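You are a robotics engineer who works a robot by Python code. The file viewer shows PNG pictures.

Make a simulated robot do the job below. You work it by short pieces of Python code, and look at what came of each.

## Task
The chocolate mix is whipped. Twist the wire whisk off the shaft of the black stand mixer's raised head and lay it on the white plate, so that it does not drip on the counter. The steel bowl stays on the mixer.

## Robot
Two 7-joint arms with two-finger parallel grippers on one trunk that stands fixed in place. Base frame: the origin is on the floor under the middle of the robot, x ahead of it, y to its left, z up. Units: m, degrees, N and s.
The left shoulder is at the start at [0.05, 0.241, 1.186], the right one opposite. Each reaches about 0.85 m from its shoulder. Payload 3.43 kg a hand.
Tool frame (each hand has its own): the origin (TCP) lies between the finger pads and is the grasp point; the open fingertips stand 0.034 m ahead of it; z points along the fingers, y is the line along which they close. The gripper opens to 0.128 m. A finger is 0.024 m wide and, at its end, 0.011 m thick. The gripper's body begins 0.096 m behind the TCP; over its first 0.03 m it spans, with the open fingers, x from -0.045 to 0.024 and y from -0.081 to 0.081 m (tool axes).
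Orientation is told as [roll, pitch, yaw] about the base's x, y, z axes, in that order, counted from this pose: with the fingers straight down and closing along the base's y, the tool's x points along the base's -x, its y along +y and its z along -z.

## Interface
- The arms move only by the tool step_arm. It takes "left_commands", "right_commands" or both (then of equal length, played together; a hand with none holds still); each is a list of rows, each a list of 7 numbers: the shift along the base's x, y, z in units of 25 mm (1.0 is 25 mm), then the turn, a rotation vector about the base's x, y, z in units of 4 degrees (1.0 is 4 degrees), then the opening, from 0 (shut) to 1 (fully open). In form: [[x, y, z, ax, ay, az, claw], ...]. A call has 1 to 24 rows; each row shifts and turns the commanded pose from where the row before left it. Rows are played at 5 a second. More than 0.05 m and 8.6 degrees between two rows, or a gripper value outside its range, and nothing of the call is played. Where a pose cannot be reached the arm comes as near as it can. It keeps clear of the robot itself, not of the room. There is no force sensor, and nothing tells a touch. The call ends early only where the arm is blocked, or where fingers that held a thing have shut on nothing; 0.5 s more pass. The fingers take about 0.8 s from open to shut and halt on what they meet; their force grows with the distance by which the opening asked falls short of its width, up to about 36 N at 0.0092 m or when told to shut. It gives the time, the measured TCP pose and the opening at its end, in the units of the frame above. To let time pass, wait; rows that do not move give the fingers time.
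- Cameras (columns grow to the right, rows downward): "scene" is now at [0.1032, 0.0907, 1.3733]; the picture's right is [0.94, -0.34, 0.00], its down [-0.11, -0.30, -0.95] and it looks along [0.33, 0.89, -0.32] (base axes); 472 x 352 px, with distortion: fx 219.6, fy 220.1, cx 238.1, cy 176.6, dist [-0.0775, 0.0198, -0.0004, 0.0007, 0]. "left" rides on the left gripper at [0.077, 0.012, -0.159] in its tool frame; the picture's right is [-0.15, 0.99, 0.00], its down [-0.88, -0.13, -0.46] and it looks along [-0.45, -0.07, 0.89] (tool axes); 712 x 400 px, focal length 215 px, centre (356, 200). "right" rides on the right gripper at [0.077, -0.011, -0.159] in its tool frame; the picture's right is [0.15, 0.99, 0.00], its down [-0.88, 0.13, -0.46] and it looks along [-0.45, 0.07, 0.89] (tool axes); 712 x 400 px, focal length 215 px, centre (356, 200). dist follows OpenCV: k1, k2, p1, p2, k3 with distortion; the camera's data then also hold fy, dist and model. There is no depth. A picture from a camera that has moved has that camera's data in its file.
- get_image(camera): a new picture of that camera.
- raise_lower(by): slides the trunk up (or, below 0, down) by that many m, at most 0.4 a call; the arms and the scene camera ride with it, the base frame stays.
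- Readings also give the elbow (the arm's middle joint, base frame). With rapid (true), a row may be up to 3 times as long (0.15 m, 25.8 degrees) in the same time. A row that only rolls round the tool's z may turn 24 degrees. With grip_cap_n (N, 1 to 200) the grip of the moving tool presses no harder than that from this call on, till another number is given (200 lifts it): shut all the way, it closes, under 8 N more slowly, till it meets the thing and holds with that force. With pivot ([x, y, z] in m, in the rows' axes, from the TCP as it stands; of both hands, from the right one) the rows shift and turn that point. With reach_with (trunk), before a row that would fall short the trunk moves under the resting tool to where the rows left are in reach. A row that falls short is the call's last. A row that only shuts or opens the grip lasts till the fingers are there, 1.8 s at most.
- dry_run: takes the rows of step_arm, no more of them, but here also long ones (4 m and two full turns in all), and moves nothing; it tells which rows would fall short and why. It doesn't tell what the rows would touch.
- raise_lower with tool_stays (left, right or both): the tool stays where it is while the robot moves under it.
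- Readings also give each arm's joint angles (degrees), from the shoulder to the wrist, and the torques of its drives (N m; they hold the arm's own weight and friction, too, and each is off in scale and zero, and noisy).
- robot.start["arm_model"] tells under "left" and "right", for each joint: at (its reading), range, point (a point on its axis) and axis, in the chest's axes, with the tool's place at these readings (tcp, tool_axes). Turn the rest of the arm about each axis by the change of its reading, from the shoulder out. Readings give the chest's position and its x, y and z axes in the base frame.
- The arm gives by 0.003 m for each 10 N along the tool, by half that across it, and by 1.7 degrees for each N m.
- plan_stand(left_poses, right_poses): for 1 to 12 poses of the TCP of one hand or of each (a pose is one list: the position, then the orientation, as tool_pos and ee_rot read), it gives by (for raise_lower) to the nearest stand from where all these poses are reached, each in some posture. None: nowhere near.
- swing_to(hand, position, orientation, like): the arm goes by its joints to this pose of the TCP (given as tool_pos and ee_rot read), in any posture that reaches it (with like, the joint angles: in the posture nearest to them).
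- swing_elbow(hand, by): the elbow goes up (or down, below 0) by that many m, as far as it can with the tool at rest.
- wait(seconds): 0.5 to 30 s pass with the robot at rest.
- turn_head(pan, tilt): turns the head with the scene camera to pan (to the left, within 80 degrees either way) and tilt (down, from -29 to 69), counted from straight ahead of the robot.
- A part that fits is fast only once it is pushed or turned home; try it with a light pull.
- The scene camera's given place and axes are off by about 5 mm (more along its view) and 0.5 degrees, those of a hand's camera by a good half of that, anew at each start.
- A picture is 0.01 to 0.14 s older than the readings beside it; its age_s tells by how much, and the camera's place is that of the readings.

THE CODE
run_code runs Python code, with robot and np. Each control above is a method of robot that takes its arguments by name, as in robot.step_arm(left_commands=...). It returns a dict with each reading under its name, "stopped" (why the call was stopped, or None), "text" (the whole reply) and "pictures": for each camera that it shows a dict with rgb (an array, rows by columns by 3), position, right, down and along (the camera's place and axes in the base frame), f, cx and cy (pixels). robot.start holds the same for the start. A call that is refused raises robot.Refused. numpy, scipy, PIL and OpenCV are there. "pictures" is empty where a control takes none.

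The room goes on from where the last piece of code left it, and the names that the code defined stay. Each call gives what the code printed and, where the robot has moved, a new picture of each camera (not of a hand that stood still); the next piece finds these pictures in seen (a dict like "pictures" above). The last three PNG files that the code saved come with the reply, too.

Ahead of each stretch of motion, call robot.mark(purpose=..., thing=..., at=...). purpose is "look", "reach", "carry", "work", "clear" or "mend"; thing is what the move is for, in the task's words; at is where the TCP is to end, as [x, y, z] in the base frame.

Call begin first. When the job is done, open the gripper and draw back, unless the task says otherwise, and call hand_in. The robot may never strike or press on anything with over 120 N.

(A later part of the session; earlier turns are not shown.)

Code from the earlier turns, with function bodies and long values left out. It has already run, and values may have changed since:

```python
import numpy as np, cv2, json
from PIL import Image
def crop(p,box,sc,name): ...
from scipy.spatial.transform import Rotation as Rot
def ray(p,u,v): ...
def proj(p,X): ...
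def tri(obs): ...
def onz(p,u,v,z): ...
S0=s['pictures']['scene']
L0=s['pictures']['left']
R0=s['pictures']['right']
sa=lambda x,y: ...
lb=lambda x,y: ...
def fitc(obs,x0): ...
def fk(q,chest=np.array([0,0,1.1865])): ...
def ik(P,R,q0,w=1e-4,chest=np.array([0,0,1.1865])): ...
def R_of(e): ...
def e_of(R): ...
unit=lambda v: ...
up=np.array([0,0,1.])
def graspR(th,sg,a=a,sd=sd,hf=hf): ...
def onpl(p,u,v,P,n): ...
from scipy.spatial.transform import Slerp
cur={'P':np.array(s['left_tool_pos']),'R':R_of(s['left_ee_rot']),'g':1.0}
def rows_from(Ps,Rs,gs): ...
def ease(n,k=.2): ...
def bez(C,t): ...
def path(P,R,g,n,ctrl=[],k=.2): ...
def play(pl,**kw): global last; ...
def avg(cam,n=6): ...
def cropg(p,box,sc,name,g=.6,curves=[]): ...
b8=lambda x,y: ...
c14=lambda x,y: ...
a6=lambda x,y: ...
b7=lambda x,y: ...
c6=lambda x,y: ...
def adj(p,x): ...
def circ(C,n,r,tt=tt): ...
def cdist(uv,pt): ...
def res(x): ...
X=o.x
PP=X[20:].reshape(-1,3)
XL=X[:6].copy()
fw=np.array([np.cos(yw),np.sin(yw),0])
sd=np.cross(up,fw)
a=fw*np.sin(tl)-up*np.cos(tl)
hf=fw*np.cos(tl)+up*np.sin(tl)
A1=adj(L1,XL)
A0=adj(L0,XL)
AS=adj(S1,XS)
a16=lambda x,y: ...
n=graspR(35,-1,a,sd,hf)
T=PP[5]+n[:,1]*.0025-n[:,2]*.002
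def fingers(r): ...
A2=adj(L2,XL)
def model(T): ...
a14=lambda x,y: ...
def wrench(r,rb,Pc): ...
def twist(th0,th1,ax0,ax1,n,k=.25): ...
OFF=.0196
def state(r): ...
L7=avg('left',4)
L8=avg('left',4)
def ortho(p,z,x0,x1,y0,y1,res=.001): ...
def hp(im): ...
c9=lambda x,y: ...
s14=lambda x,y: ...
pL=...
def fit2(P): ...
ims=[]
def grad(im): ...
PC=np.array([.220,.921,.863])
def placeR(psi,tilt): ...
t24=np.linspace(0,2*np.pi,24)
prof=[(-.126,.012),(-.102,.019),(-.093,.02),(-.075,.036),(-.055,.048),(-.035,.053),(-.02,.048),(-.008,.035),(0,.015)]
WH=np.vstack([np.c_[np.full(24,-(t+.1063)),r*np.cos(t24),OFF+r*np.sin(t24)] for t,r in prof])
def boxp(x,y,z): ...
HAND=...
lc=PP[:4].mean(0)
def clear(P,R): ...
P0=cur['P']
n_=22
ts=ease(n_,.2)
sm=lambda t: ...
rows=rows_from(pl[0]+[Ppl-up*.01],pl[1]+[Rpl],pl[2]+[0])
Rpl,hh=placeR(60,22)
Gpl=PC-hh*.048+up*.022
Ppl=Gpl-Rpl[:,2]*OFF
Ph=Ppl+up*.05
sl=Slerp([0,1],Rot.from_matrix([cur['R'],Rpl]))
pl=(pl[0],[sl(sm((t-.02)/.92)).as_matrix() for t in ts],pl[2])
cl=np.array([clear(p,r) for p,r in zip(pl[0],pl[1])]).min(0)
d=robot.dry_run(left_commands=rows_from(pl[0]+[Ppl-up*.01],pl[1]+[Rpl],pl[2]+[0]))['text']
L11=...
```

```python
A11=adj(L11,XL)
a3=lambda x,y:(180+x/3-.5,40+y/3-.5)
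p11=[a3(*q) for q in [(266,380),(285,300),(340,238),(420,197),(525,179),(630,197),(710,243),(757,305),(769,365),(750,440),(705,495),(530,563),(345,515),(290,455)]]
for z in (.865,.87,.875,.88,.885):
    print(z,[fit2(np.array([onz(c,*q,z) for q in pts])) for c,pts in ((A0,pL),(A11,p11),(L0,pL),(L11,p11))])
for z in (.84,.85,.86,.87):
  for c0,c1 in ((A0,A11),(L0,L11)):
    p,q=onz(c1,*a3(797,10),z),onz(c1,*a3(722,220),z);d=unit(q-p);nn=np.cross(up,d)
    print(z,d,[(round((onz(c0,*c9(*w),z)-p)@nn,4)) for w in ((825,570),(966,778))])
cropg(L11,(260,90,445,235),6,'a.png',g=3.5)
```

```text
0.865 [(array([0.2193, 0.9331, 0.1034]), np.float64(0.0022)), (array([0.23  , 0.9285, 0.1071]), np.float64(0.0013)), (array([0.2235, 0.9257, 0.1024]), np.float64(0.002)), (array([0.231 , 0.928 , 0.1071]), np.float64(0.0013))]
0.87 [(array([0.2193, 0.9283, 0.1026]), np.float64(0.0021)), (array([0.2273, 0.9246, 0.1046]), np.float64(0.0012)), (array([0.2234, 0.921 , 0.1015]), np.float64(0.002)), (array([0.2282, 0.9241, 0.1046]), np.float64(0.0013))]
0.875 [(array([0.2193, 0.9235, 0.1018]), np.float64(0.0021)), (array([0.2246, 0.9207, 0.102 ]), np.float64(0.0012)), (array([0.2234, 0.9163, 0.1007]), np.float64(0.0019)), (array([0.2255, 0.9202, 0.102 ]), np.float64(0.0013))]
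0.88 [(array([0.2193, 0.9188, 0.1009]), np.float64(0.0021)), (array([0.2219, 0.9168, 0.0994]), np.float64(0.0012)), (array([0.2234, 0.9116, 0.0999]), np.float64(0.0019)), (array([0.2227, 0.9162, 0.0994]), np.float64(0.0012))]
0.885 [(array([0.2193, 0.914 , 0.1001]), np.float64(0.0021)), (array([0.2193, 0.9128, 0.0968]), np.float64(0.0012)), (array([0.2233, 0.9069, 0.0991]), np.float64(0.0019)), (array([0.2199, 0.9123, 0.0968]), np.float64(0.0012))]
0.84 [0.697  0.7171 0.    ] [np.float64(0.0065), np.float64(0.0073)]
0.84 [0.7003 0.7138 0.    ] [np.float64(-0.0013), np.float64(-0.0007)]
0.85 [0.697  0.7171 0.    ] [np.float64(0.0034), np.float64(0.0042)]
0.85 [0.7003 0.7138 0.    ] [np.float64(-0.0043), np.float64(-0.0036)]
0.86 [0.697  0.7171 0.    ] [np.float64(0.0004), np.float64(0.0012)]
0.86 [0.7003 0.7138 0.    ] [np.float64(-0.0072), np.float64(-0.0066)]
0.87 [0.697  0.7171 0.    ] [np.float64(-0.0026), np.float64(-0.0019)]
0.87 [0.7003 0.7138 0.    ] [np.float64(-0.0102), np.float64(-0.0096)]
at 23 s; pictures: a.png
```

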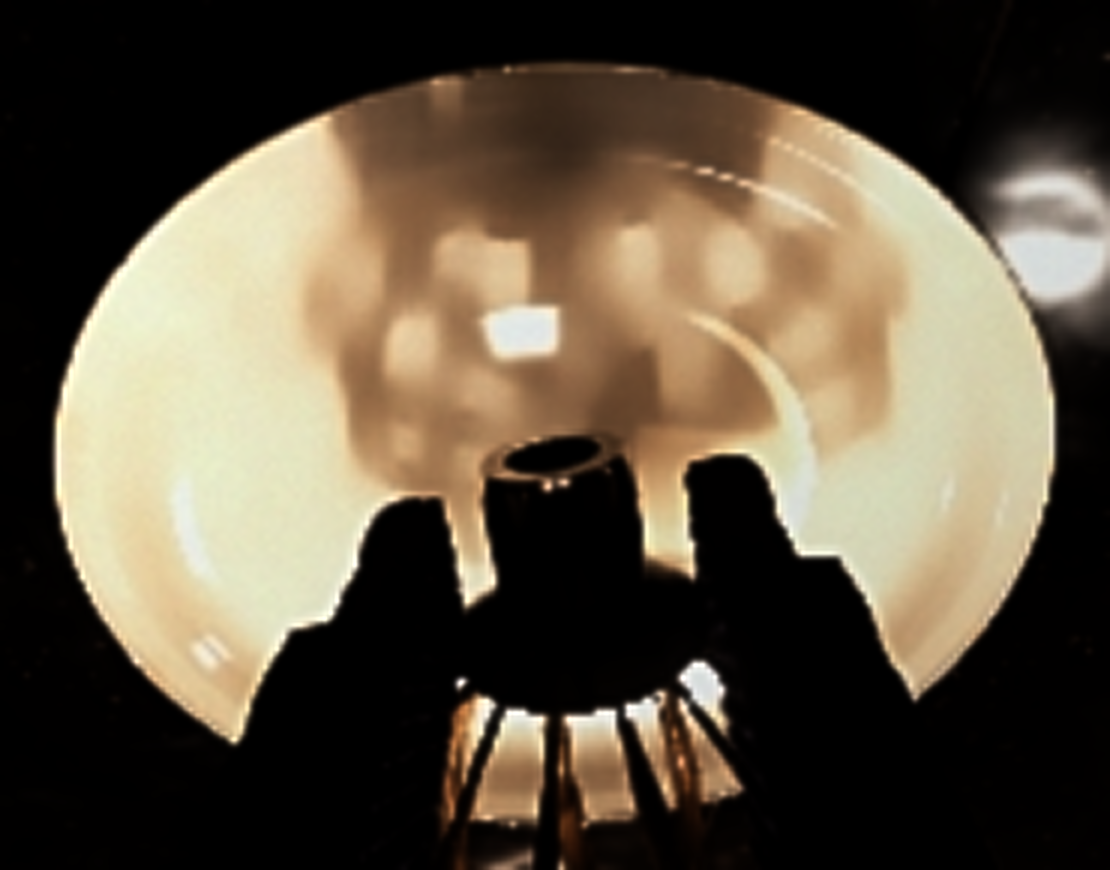

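```python
for q in [(270,520),(232,590),(205,690),(197,790),(580,465),(640,518),(700,590),(745,680),(767,780)]:
    Q=onpl(A1,*b8(*q),T,n[:,2])-T;t_,r_=Q@a,abs(Q@n[:,1]);print(round(t_,3),round(r_,4),round(np.degrees(np.arctan2(r_-.0115,t_+.1255)),1))
PC=np.array([.2225,.9175,.864])
Rpl,hh=placeR(64,26)
def Pat(zg): return np.r_[(PC-hh*.043)[:2],zg]-Rpl[:,2]*OFF
print(clear(Pat(.883),Rpl))
robot.mark(purpose="carry",thing="wire whisk",at=[float(x) for x in Pat(.883)])
r12=play(path(Pat(.891),Rpl,0,7,k=.35))
L12=avg('left',3);A12=adj(L12,XL)
reg=(.22,.30,.74,.80)
for reg in ((.2,.28,.72,.79),(.0,.09,.82,.95)):
    zs=np.arange(.83,.89,.0005);sc=[np.corrcoef(hp(ortho(A11,z,*reg,.0005)).ravel(),hp(ortho(A12,z,*reg,.0005)).ravel())[0,1] for z in zs];print(zs[np.argmax(sc)],max(sc))
cropg(A12,(220,100,490,280),4,'a.png',g=1.5,curves=[circ(np.array([.2225,.9175,.879]),up,.1)])
```

```text
-0.088 0.0261 21.1
-0.077 0.0354 26.4
-0.061 0.0444 27.1
-0.043 0.0506 25.4
-0.086 0.0277 22.2
-0.075 0.0363 26.1
-0.06 0.0447 26.9
-0.042 0.0502 24.9
-0.023 0.0516 21.3
[0.138 0.414 0.034 0.235 0.368]
stopped None
clock: 24.6
left_tool_pos: [0.1994, 0.8701, 0.9099]
left_ee_rot: [0.2, -25.9, 63.5]
left_width: 0.0379
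left_joint angles: [84.0, 106.9, -101.7, 59.3, -87.6, 51.2, -161.7]
left_joint torques: [1.23, 1.65, 6.05, -1.95, -0.02, -0.61, -0.04]
left_elbow: [-0.0238, 0.5436, 1.1896]
left joints allow a turn about the tool's z of: [10.0, -330.0]
trunk travel left (down, up): [-0.357, 0.044]
chest position: [-0.0, -0.0, 1.1862]
err mm [-0.5 -1.   1.3] deg [-0.01  0.21 -0.41]
0.8614999999999965 0.14761472267310405
0.8579999999999969 0.07254507517132133
at 25 s; pictures: scene, left, a.png
```

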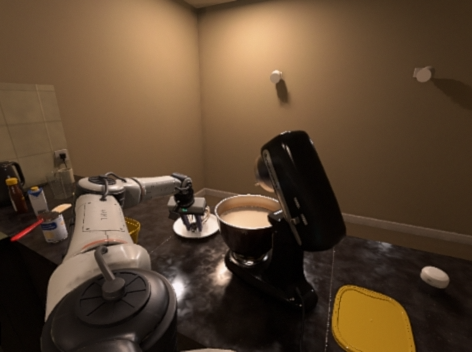

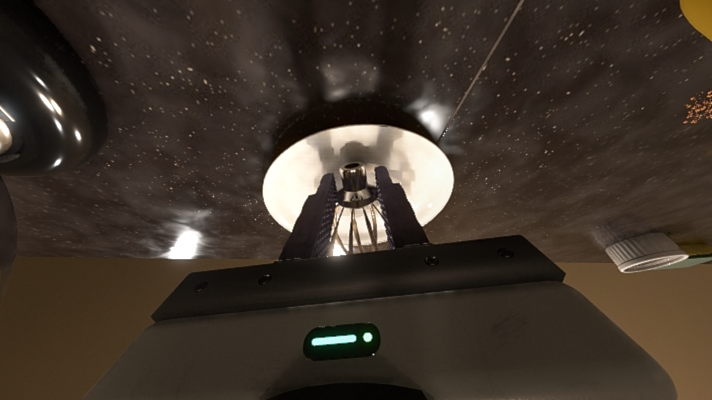

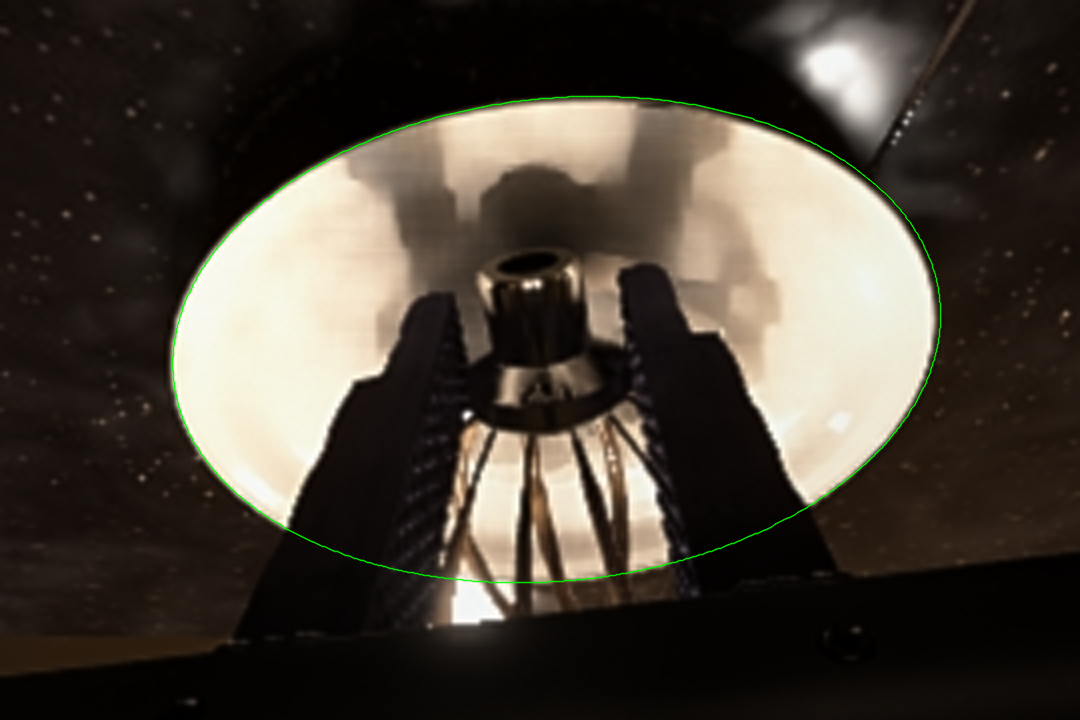

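```python
r13=play(path(Pat(.883),Rpl,0,4,k=.3));wrench(r13,r12,Pat(.883))
L13=avg('left',3);A13=adj(L13,XL)
cropg(A13,(240,110,470,270),5,'a.png',g=1.,curves=[circ(np.array([.2225,.9175,.879]),up,.1)])
```

```text
stopped None
clock: 25.5
left_tool_pos: [0.1996, 0.8691, 0.9019]
left_ee_rot: [0.2, -26.4, 63.6]
left_width: 0.0379
left_joint angles: [83.8, 106.8, -103.1, 59.5, -87.2, 49.4, -161.2]
left_joint torques: [0.19, 1.03, 4.1, -1.86, 0.04, -0.27, -0.04]
left_elbow: [-0.0205, 0.5428, 1.1903]
left joints allow a turn about the tool's z of: [10.0, -330.0]
trunk travel left (down, up): [-0.357, 0.044]
chest position: [0.0003, -0.0013, 1.1878]
err mm [-0.3 -2.   1.3] deg [ 0.44 -0.02 -0.31]
dtau [-1.04 -0.62 -1.95  0.09  0.06  0.34  0.  ] F tool [0.  0.6 8.3] M tool [0.1  0.34 0.  ]
at 26 s; pictures: scene, left, a.png
```

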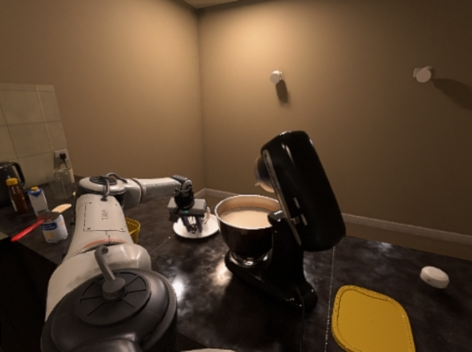

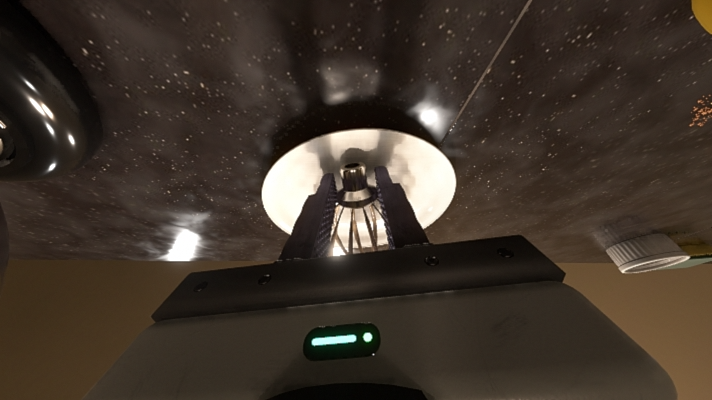

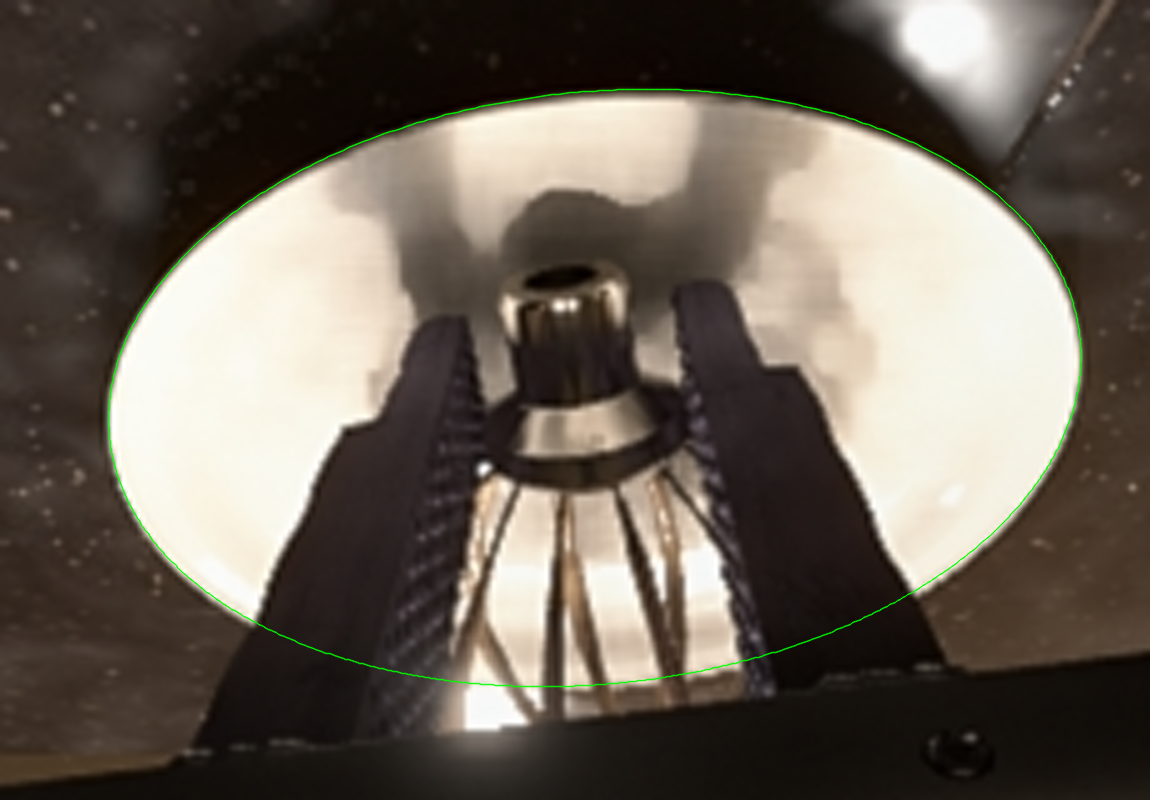

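```python
Pout=cur['P']+up*.17-hh*.06+np.array([-.03,0,0])
robot.mark(purpose="clear",thing="wire whisk",at=[float(x) for x in Pout])
r14=play(([cur['P']]*2,[cur['R']]*2,[.35,.52]))
L14=avg('left',3)
cropg(adj(L14,XL),(240,110,470,270),5,'a.png',g=1.,curves=[circ(np.array([.2225,.9175,.879]),up,.1)])
```

```text
stopped None
clock: 26.9
left_tool_pos: [0.199, 0.8684, 0.9033]
left_ee_rot: [-0.1, -26.1, 64.2]
left_width: 0.0667
left_joint angles: [83.8, 106.7, -103.2, 59.3, -87.0, 49.5, -160.8]
left_joint torques: [0.21, 1.08, 5.2, -1.12, 0.24, -0.29, -0.07]
left_elbow: [-0.0217, 0.5432, 1.1914]
left joints allow a turn about the tool's z of: [10.0, -330.0]
trunk travel left (down, up): [-0.357, 0.044]
chest position: [0.0003, -0.001, 1.1877]
err mm [-0.9 -2.7  2.7] deg [ 0.05 -0.12  0.16]
at 27 s; pictures: scene, left, a.png
```

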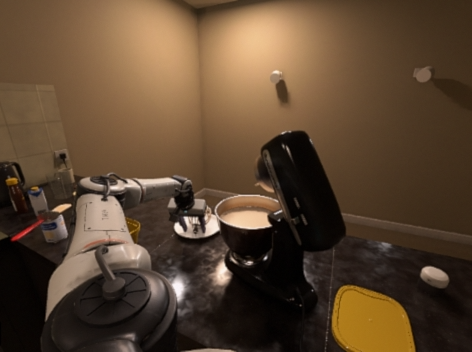

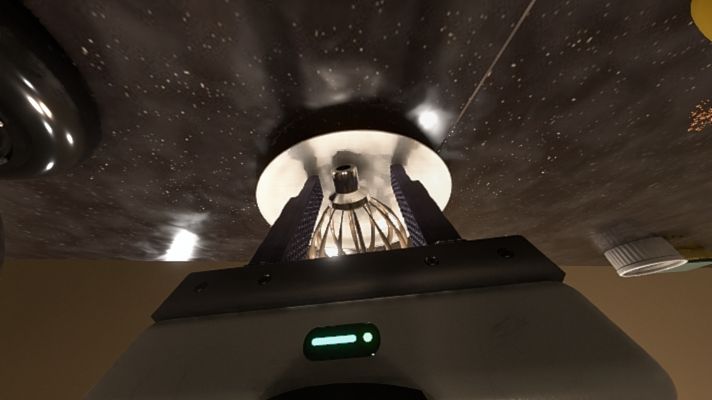

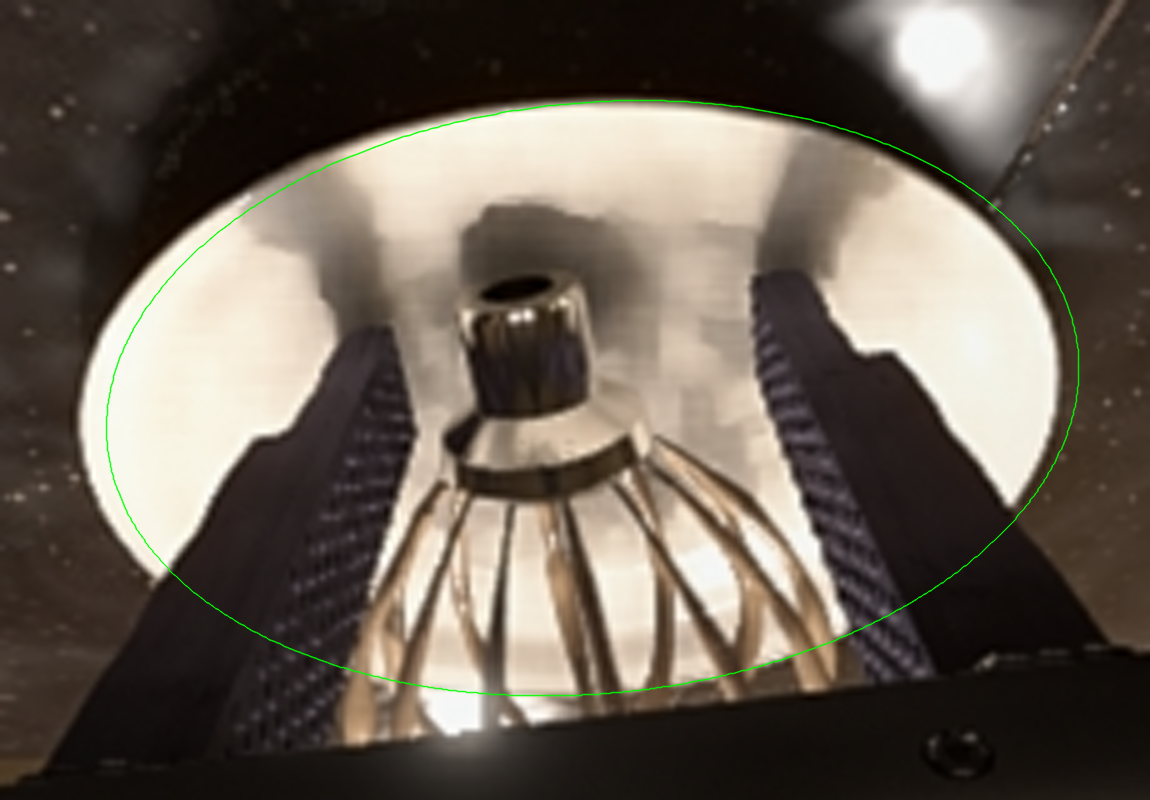

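```python
pl=path(Pout,Rpl,.52,11,[cur['P']+up*.07-hh*.018],k=.3)
pl=(pl[0],pl[1],[.52]*4+list(np.linspace(.6,1,7)))
cl=np.array([clear(p,r) for p,r in zip(pl[0],pl[1])]).min(0);print(cl)
d=robot.dry_run(left_commands=rows_from(*pl))['text'];print(d)
if 'every row' in d and cl[2:4].min()>.02:
    r15=play(pl)
    L15=avg('left',3);S15=avg('scene',4)
    cropg(L15,(220,50,490,270),4,'a.png',g=1.)
    cropg(S15,(150,120,360,320),5,'b.png',g=.7)
    cropg(S0,(150,120,360,320),5,'c.png',g=.7)
```

```text
[0.125 0.296 0.034 0.155 0.275]
every row is in reach
stopped None
clock: 29.6
left_tool_pos: [0.1442, 0.8171, 1.0705]
left_ee_rot: [0.3, -26.0, 63.8]
left_width: 0.1281
left_joint angles: [77.3, 124.3, -70.2, 79.7, -94.1, 76.1, -158.8]
left_joint torques: [-1.75, 3.83, 6.58, -0.66, -0.08, -0.52, 0.05]
left_elbow: [-0.1043, 0.5087, 1.2261]
left joints allow a turn about the tool's z of: [10.0, -330.0]
trunk travel left (down, up): [-0.357, 0.044]
chest position: [0.0002, 0.0009, 1.1846]
err mm [ 0.6 -0.1 -0.1] deg [ 0.12  0.24 -0.07]
at 30 s; pictures: scene, left, a.png, b.png, c.png
```

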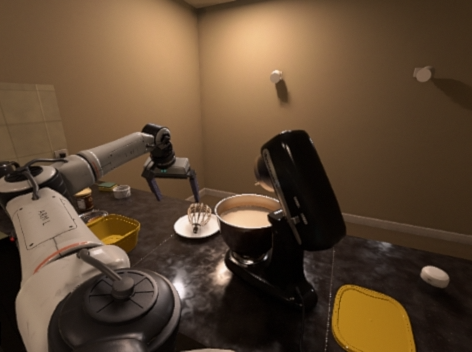

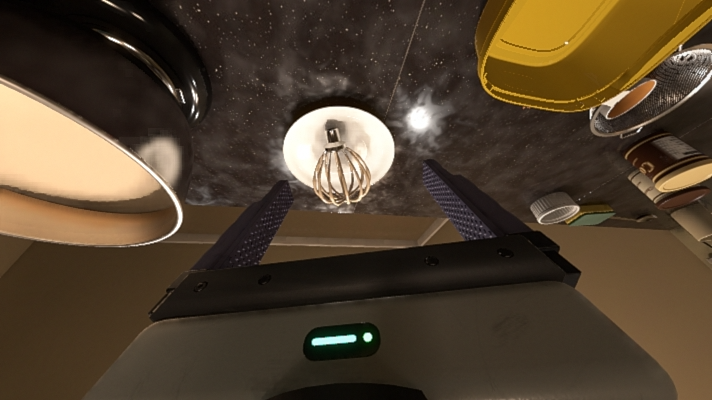

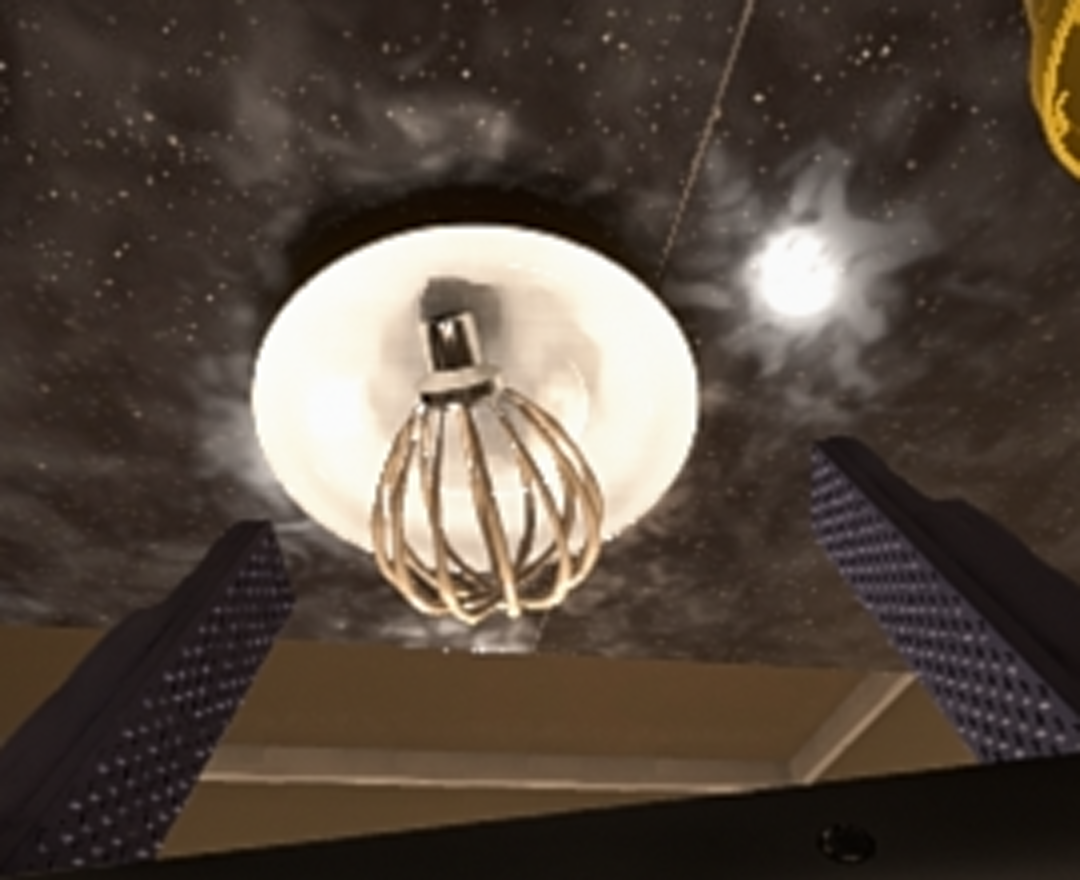

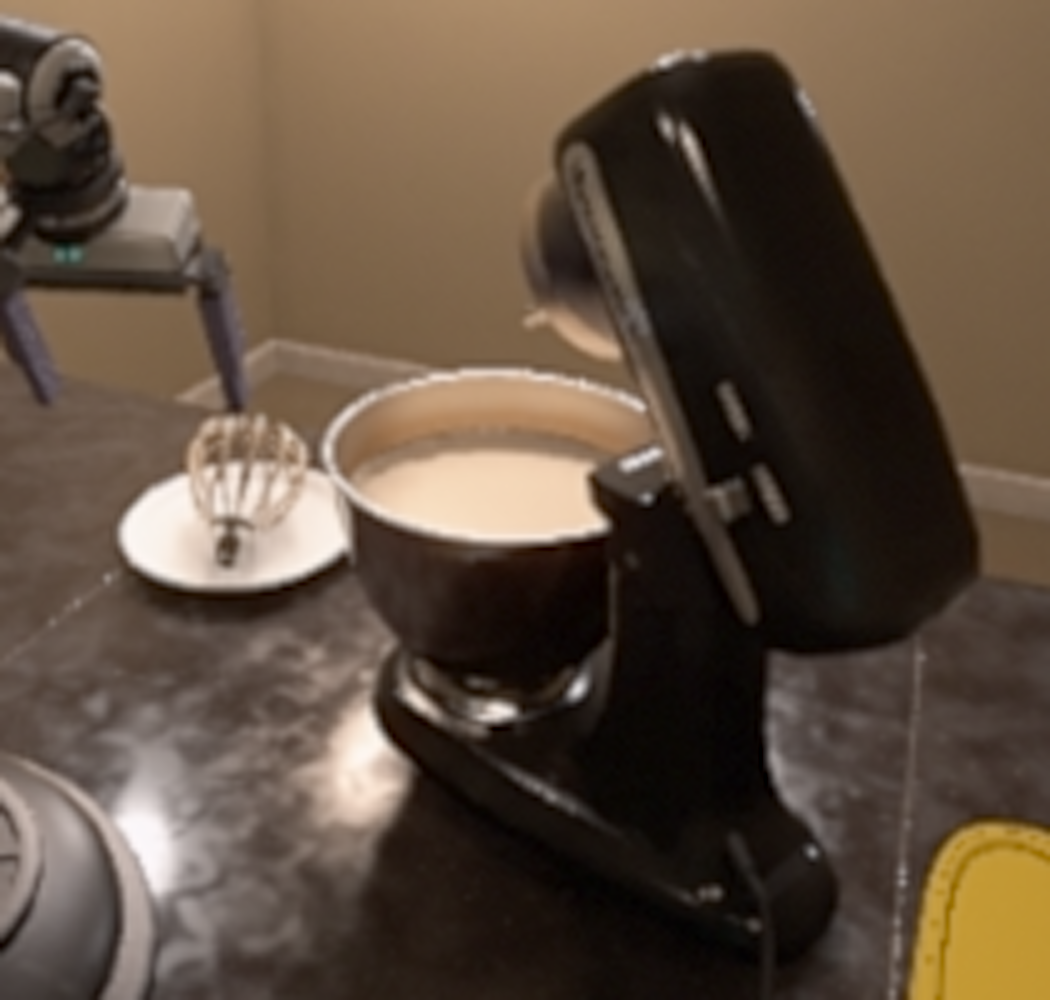

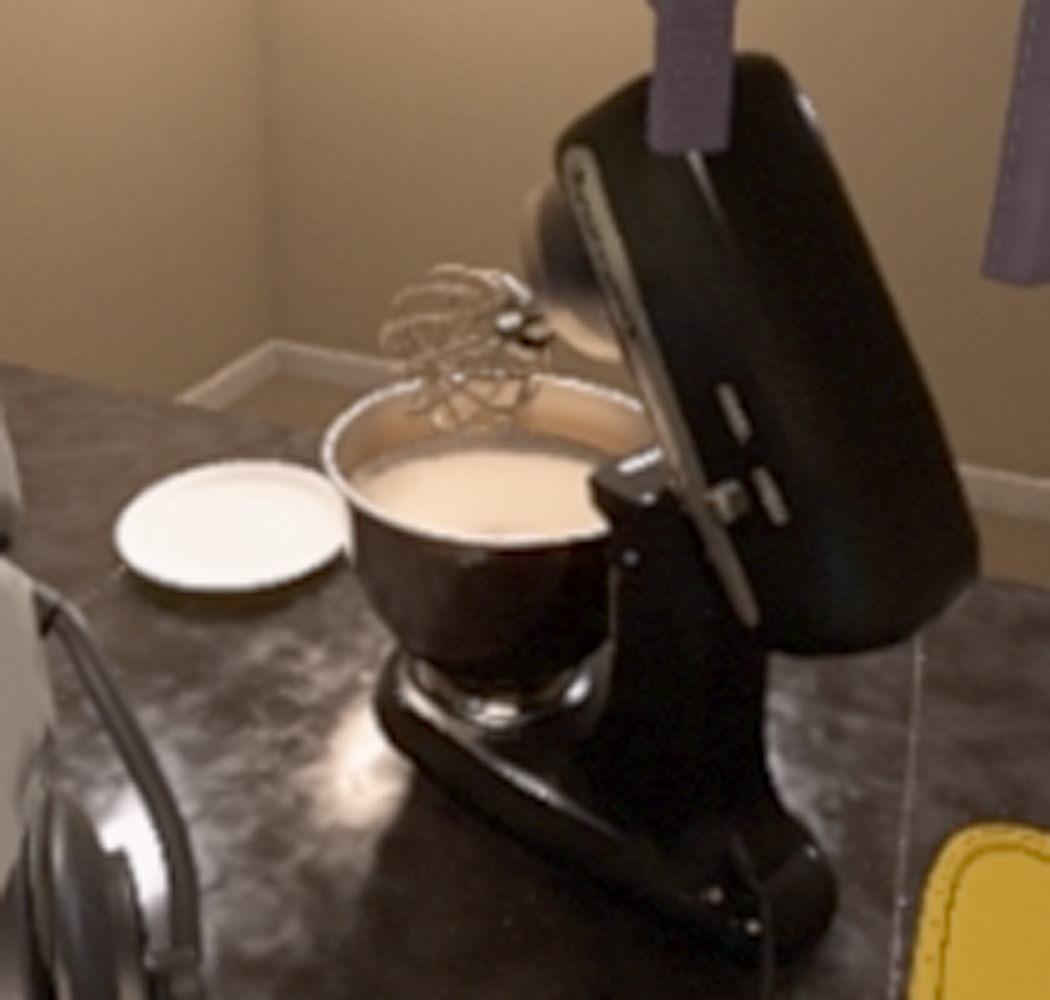

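Request:
hand_in()

```text
Handed in.
```

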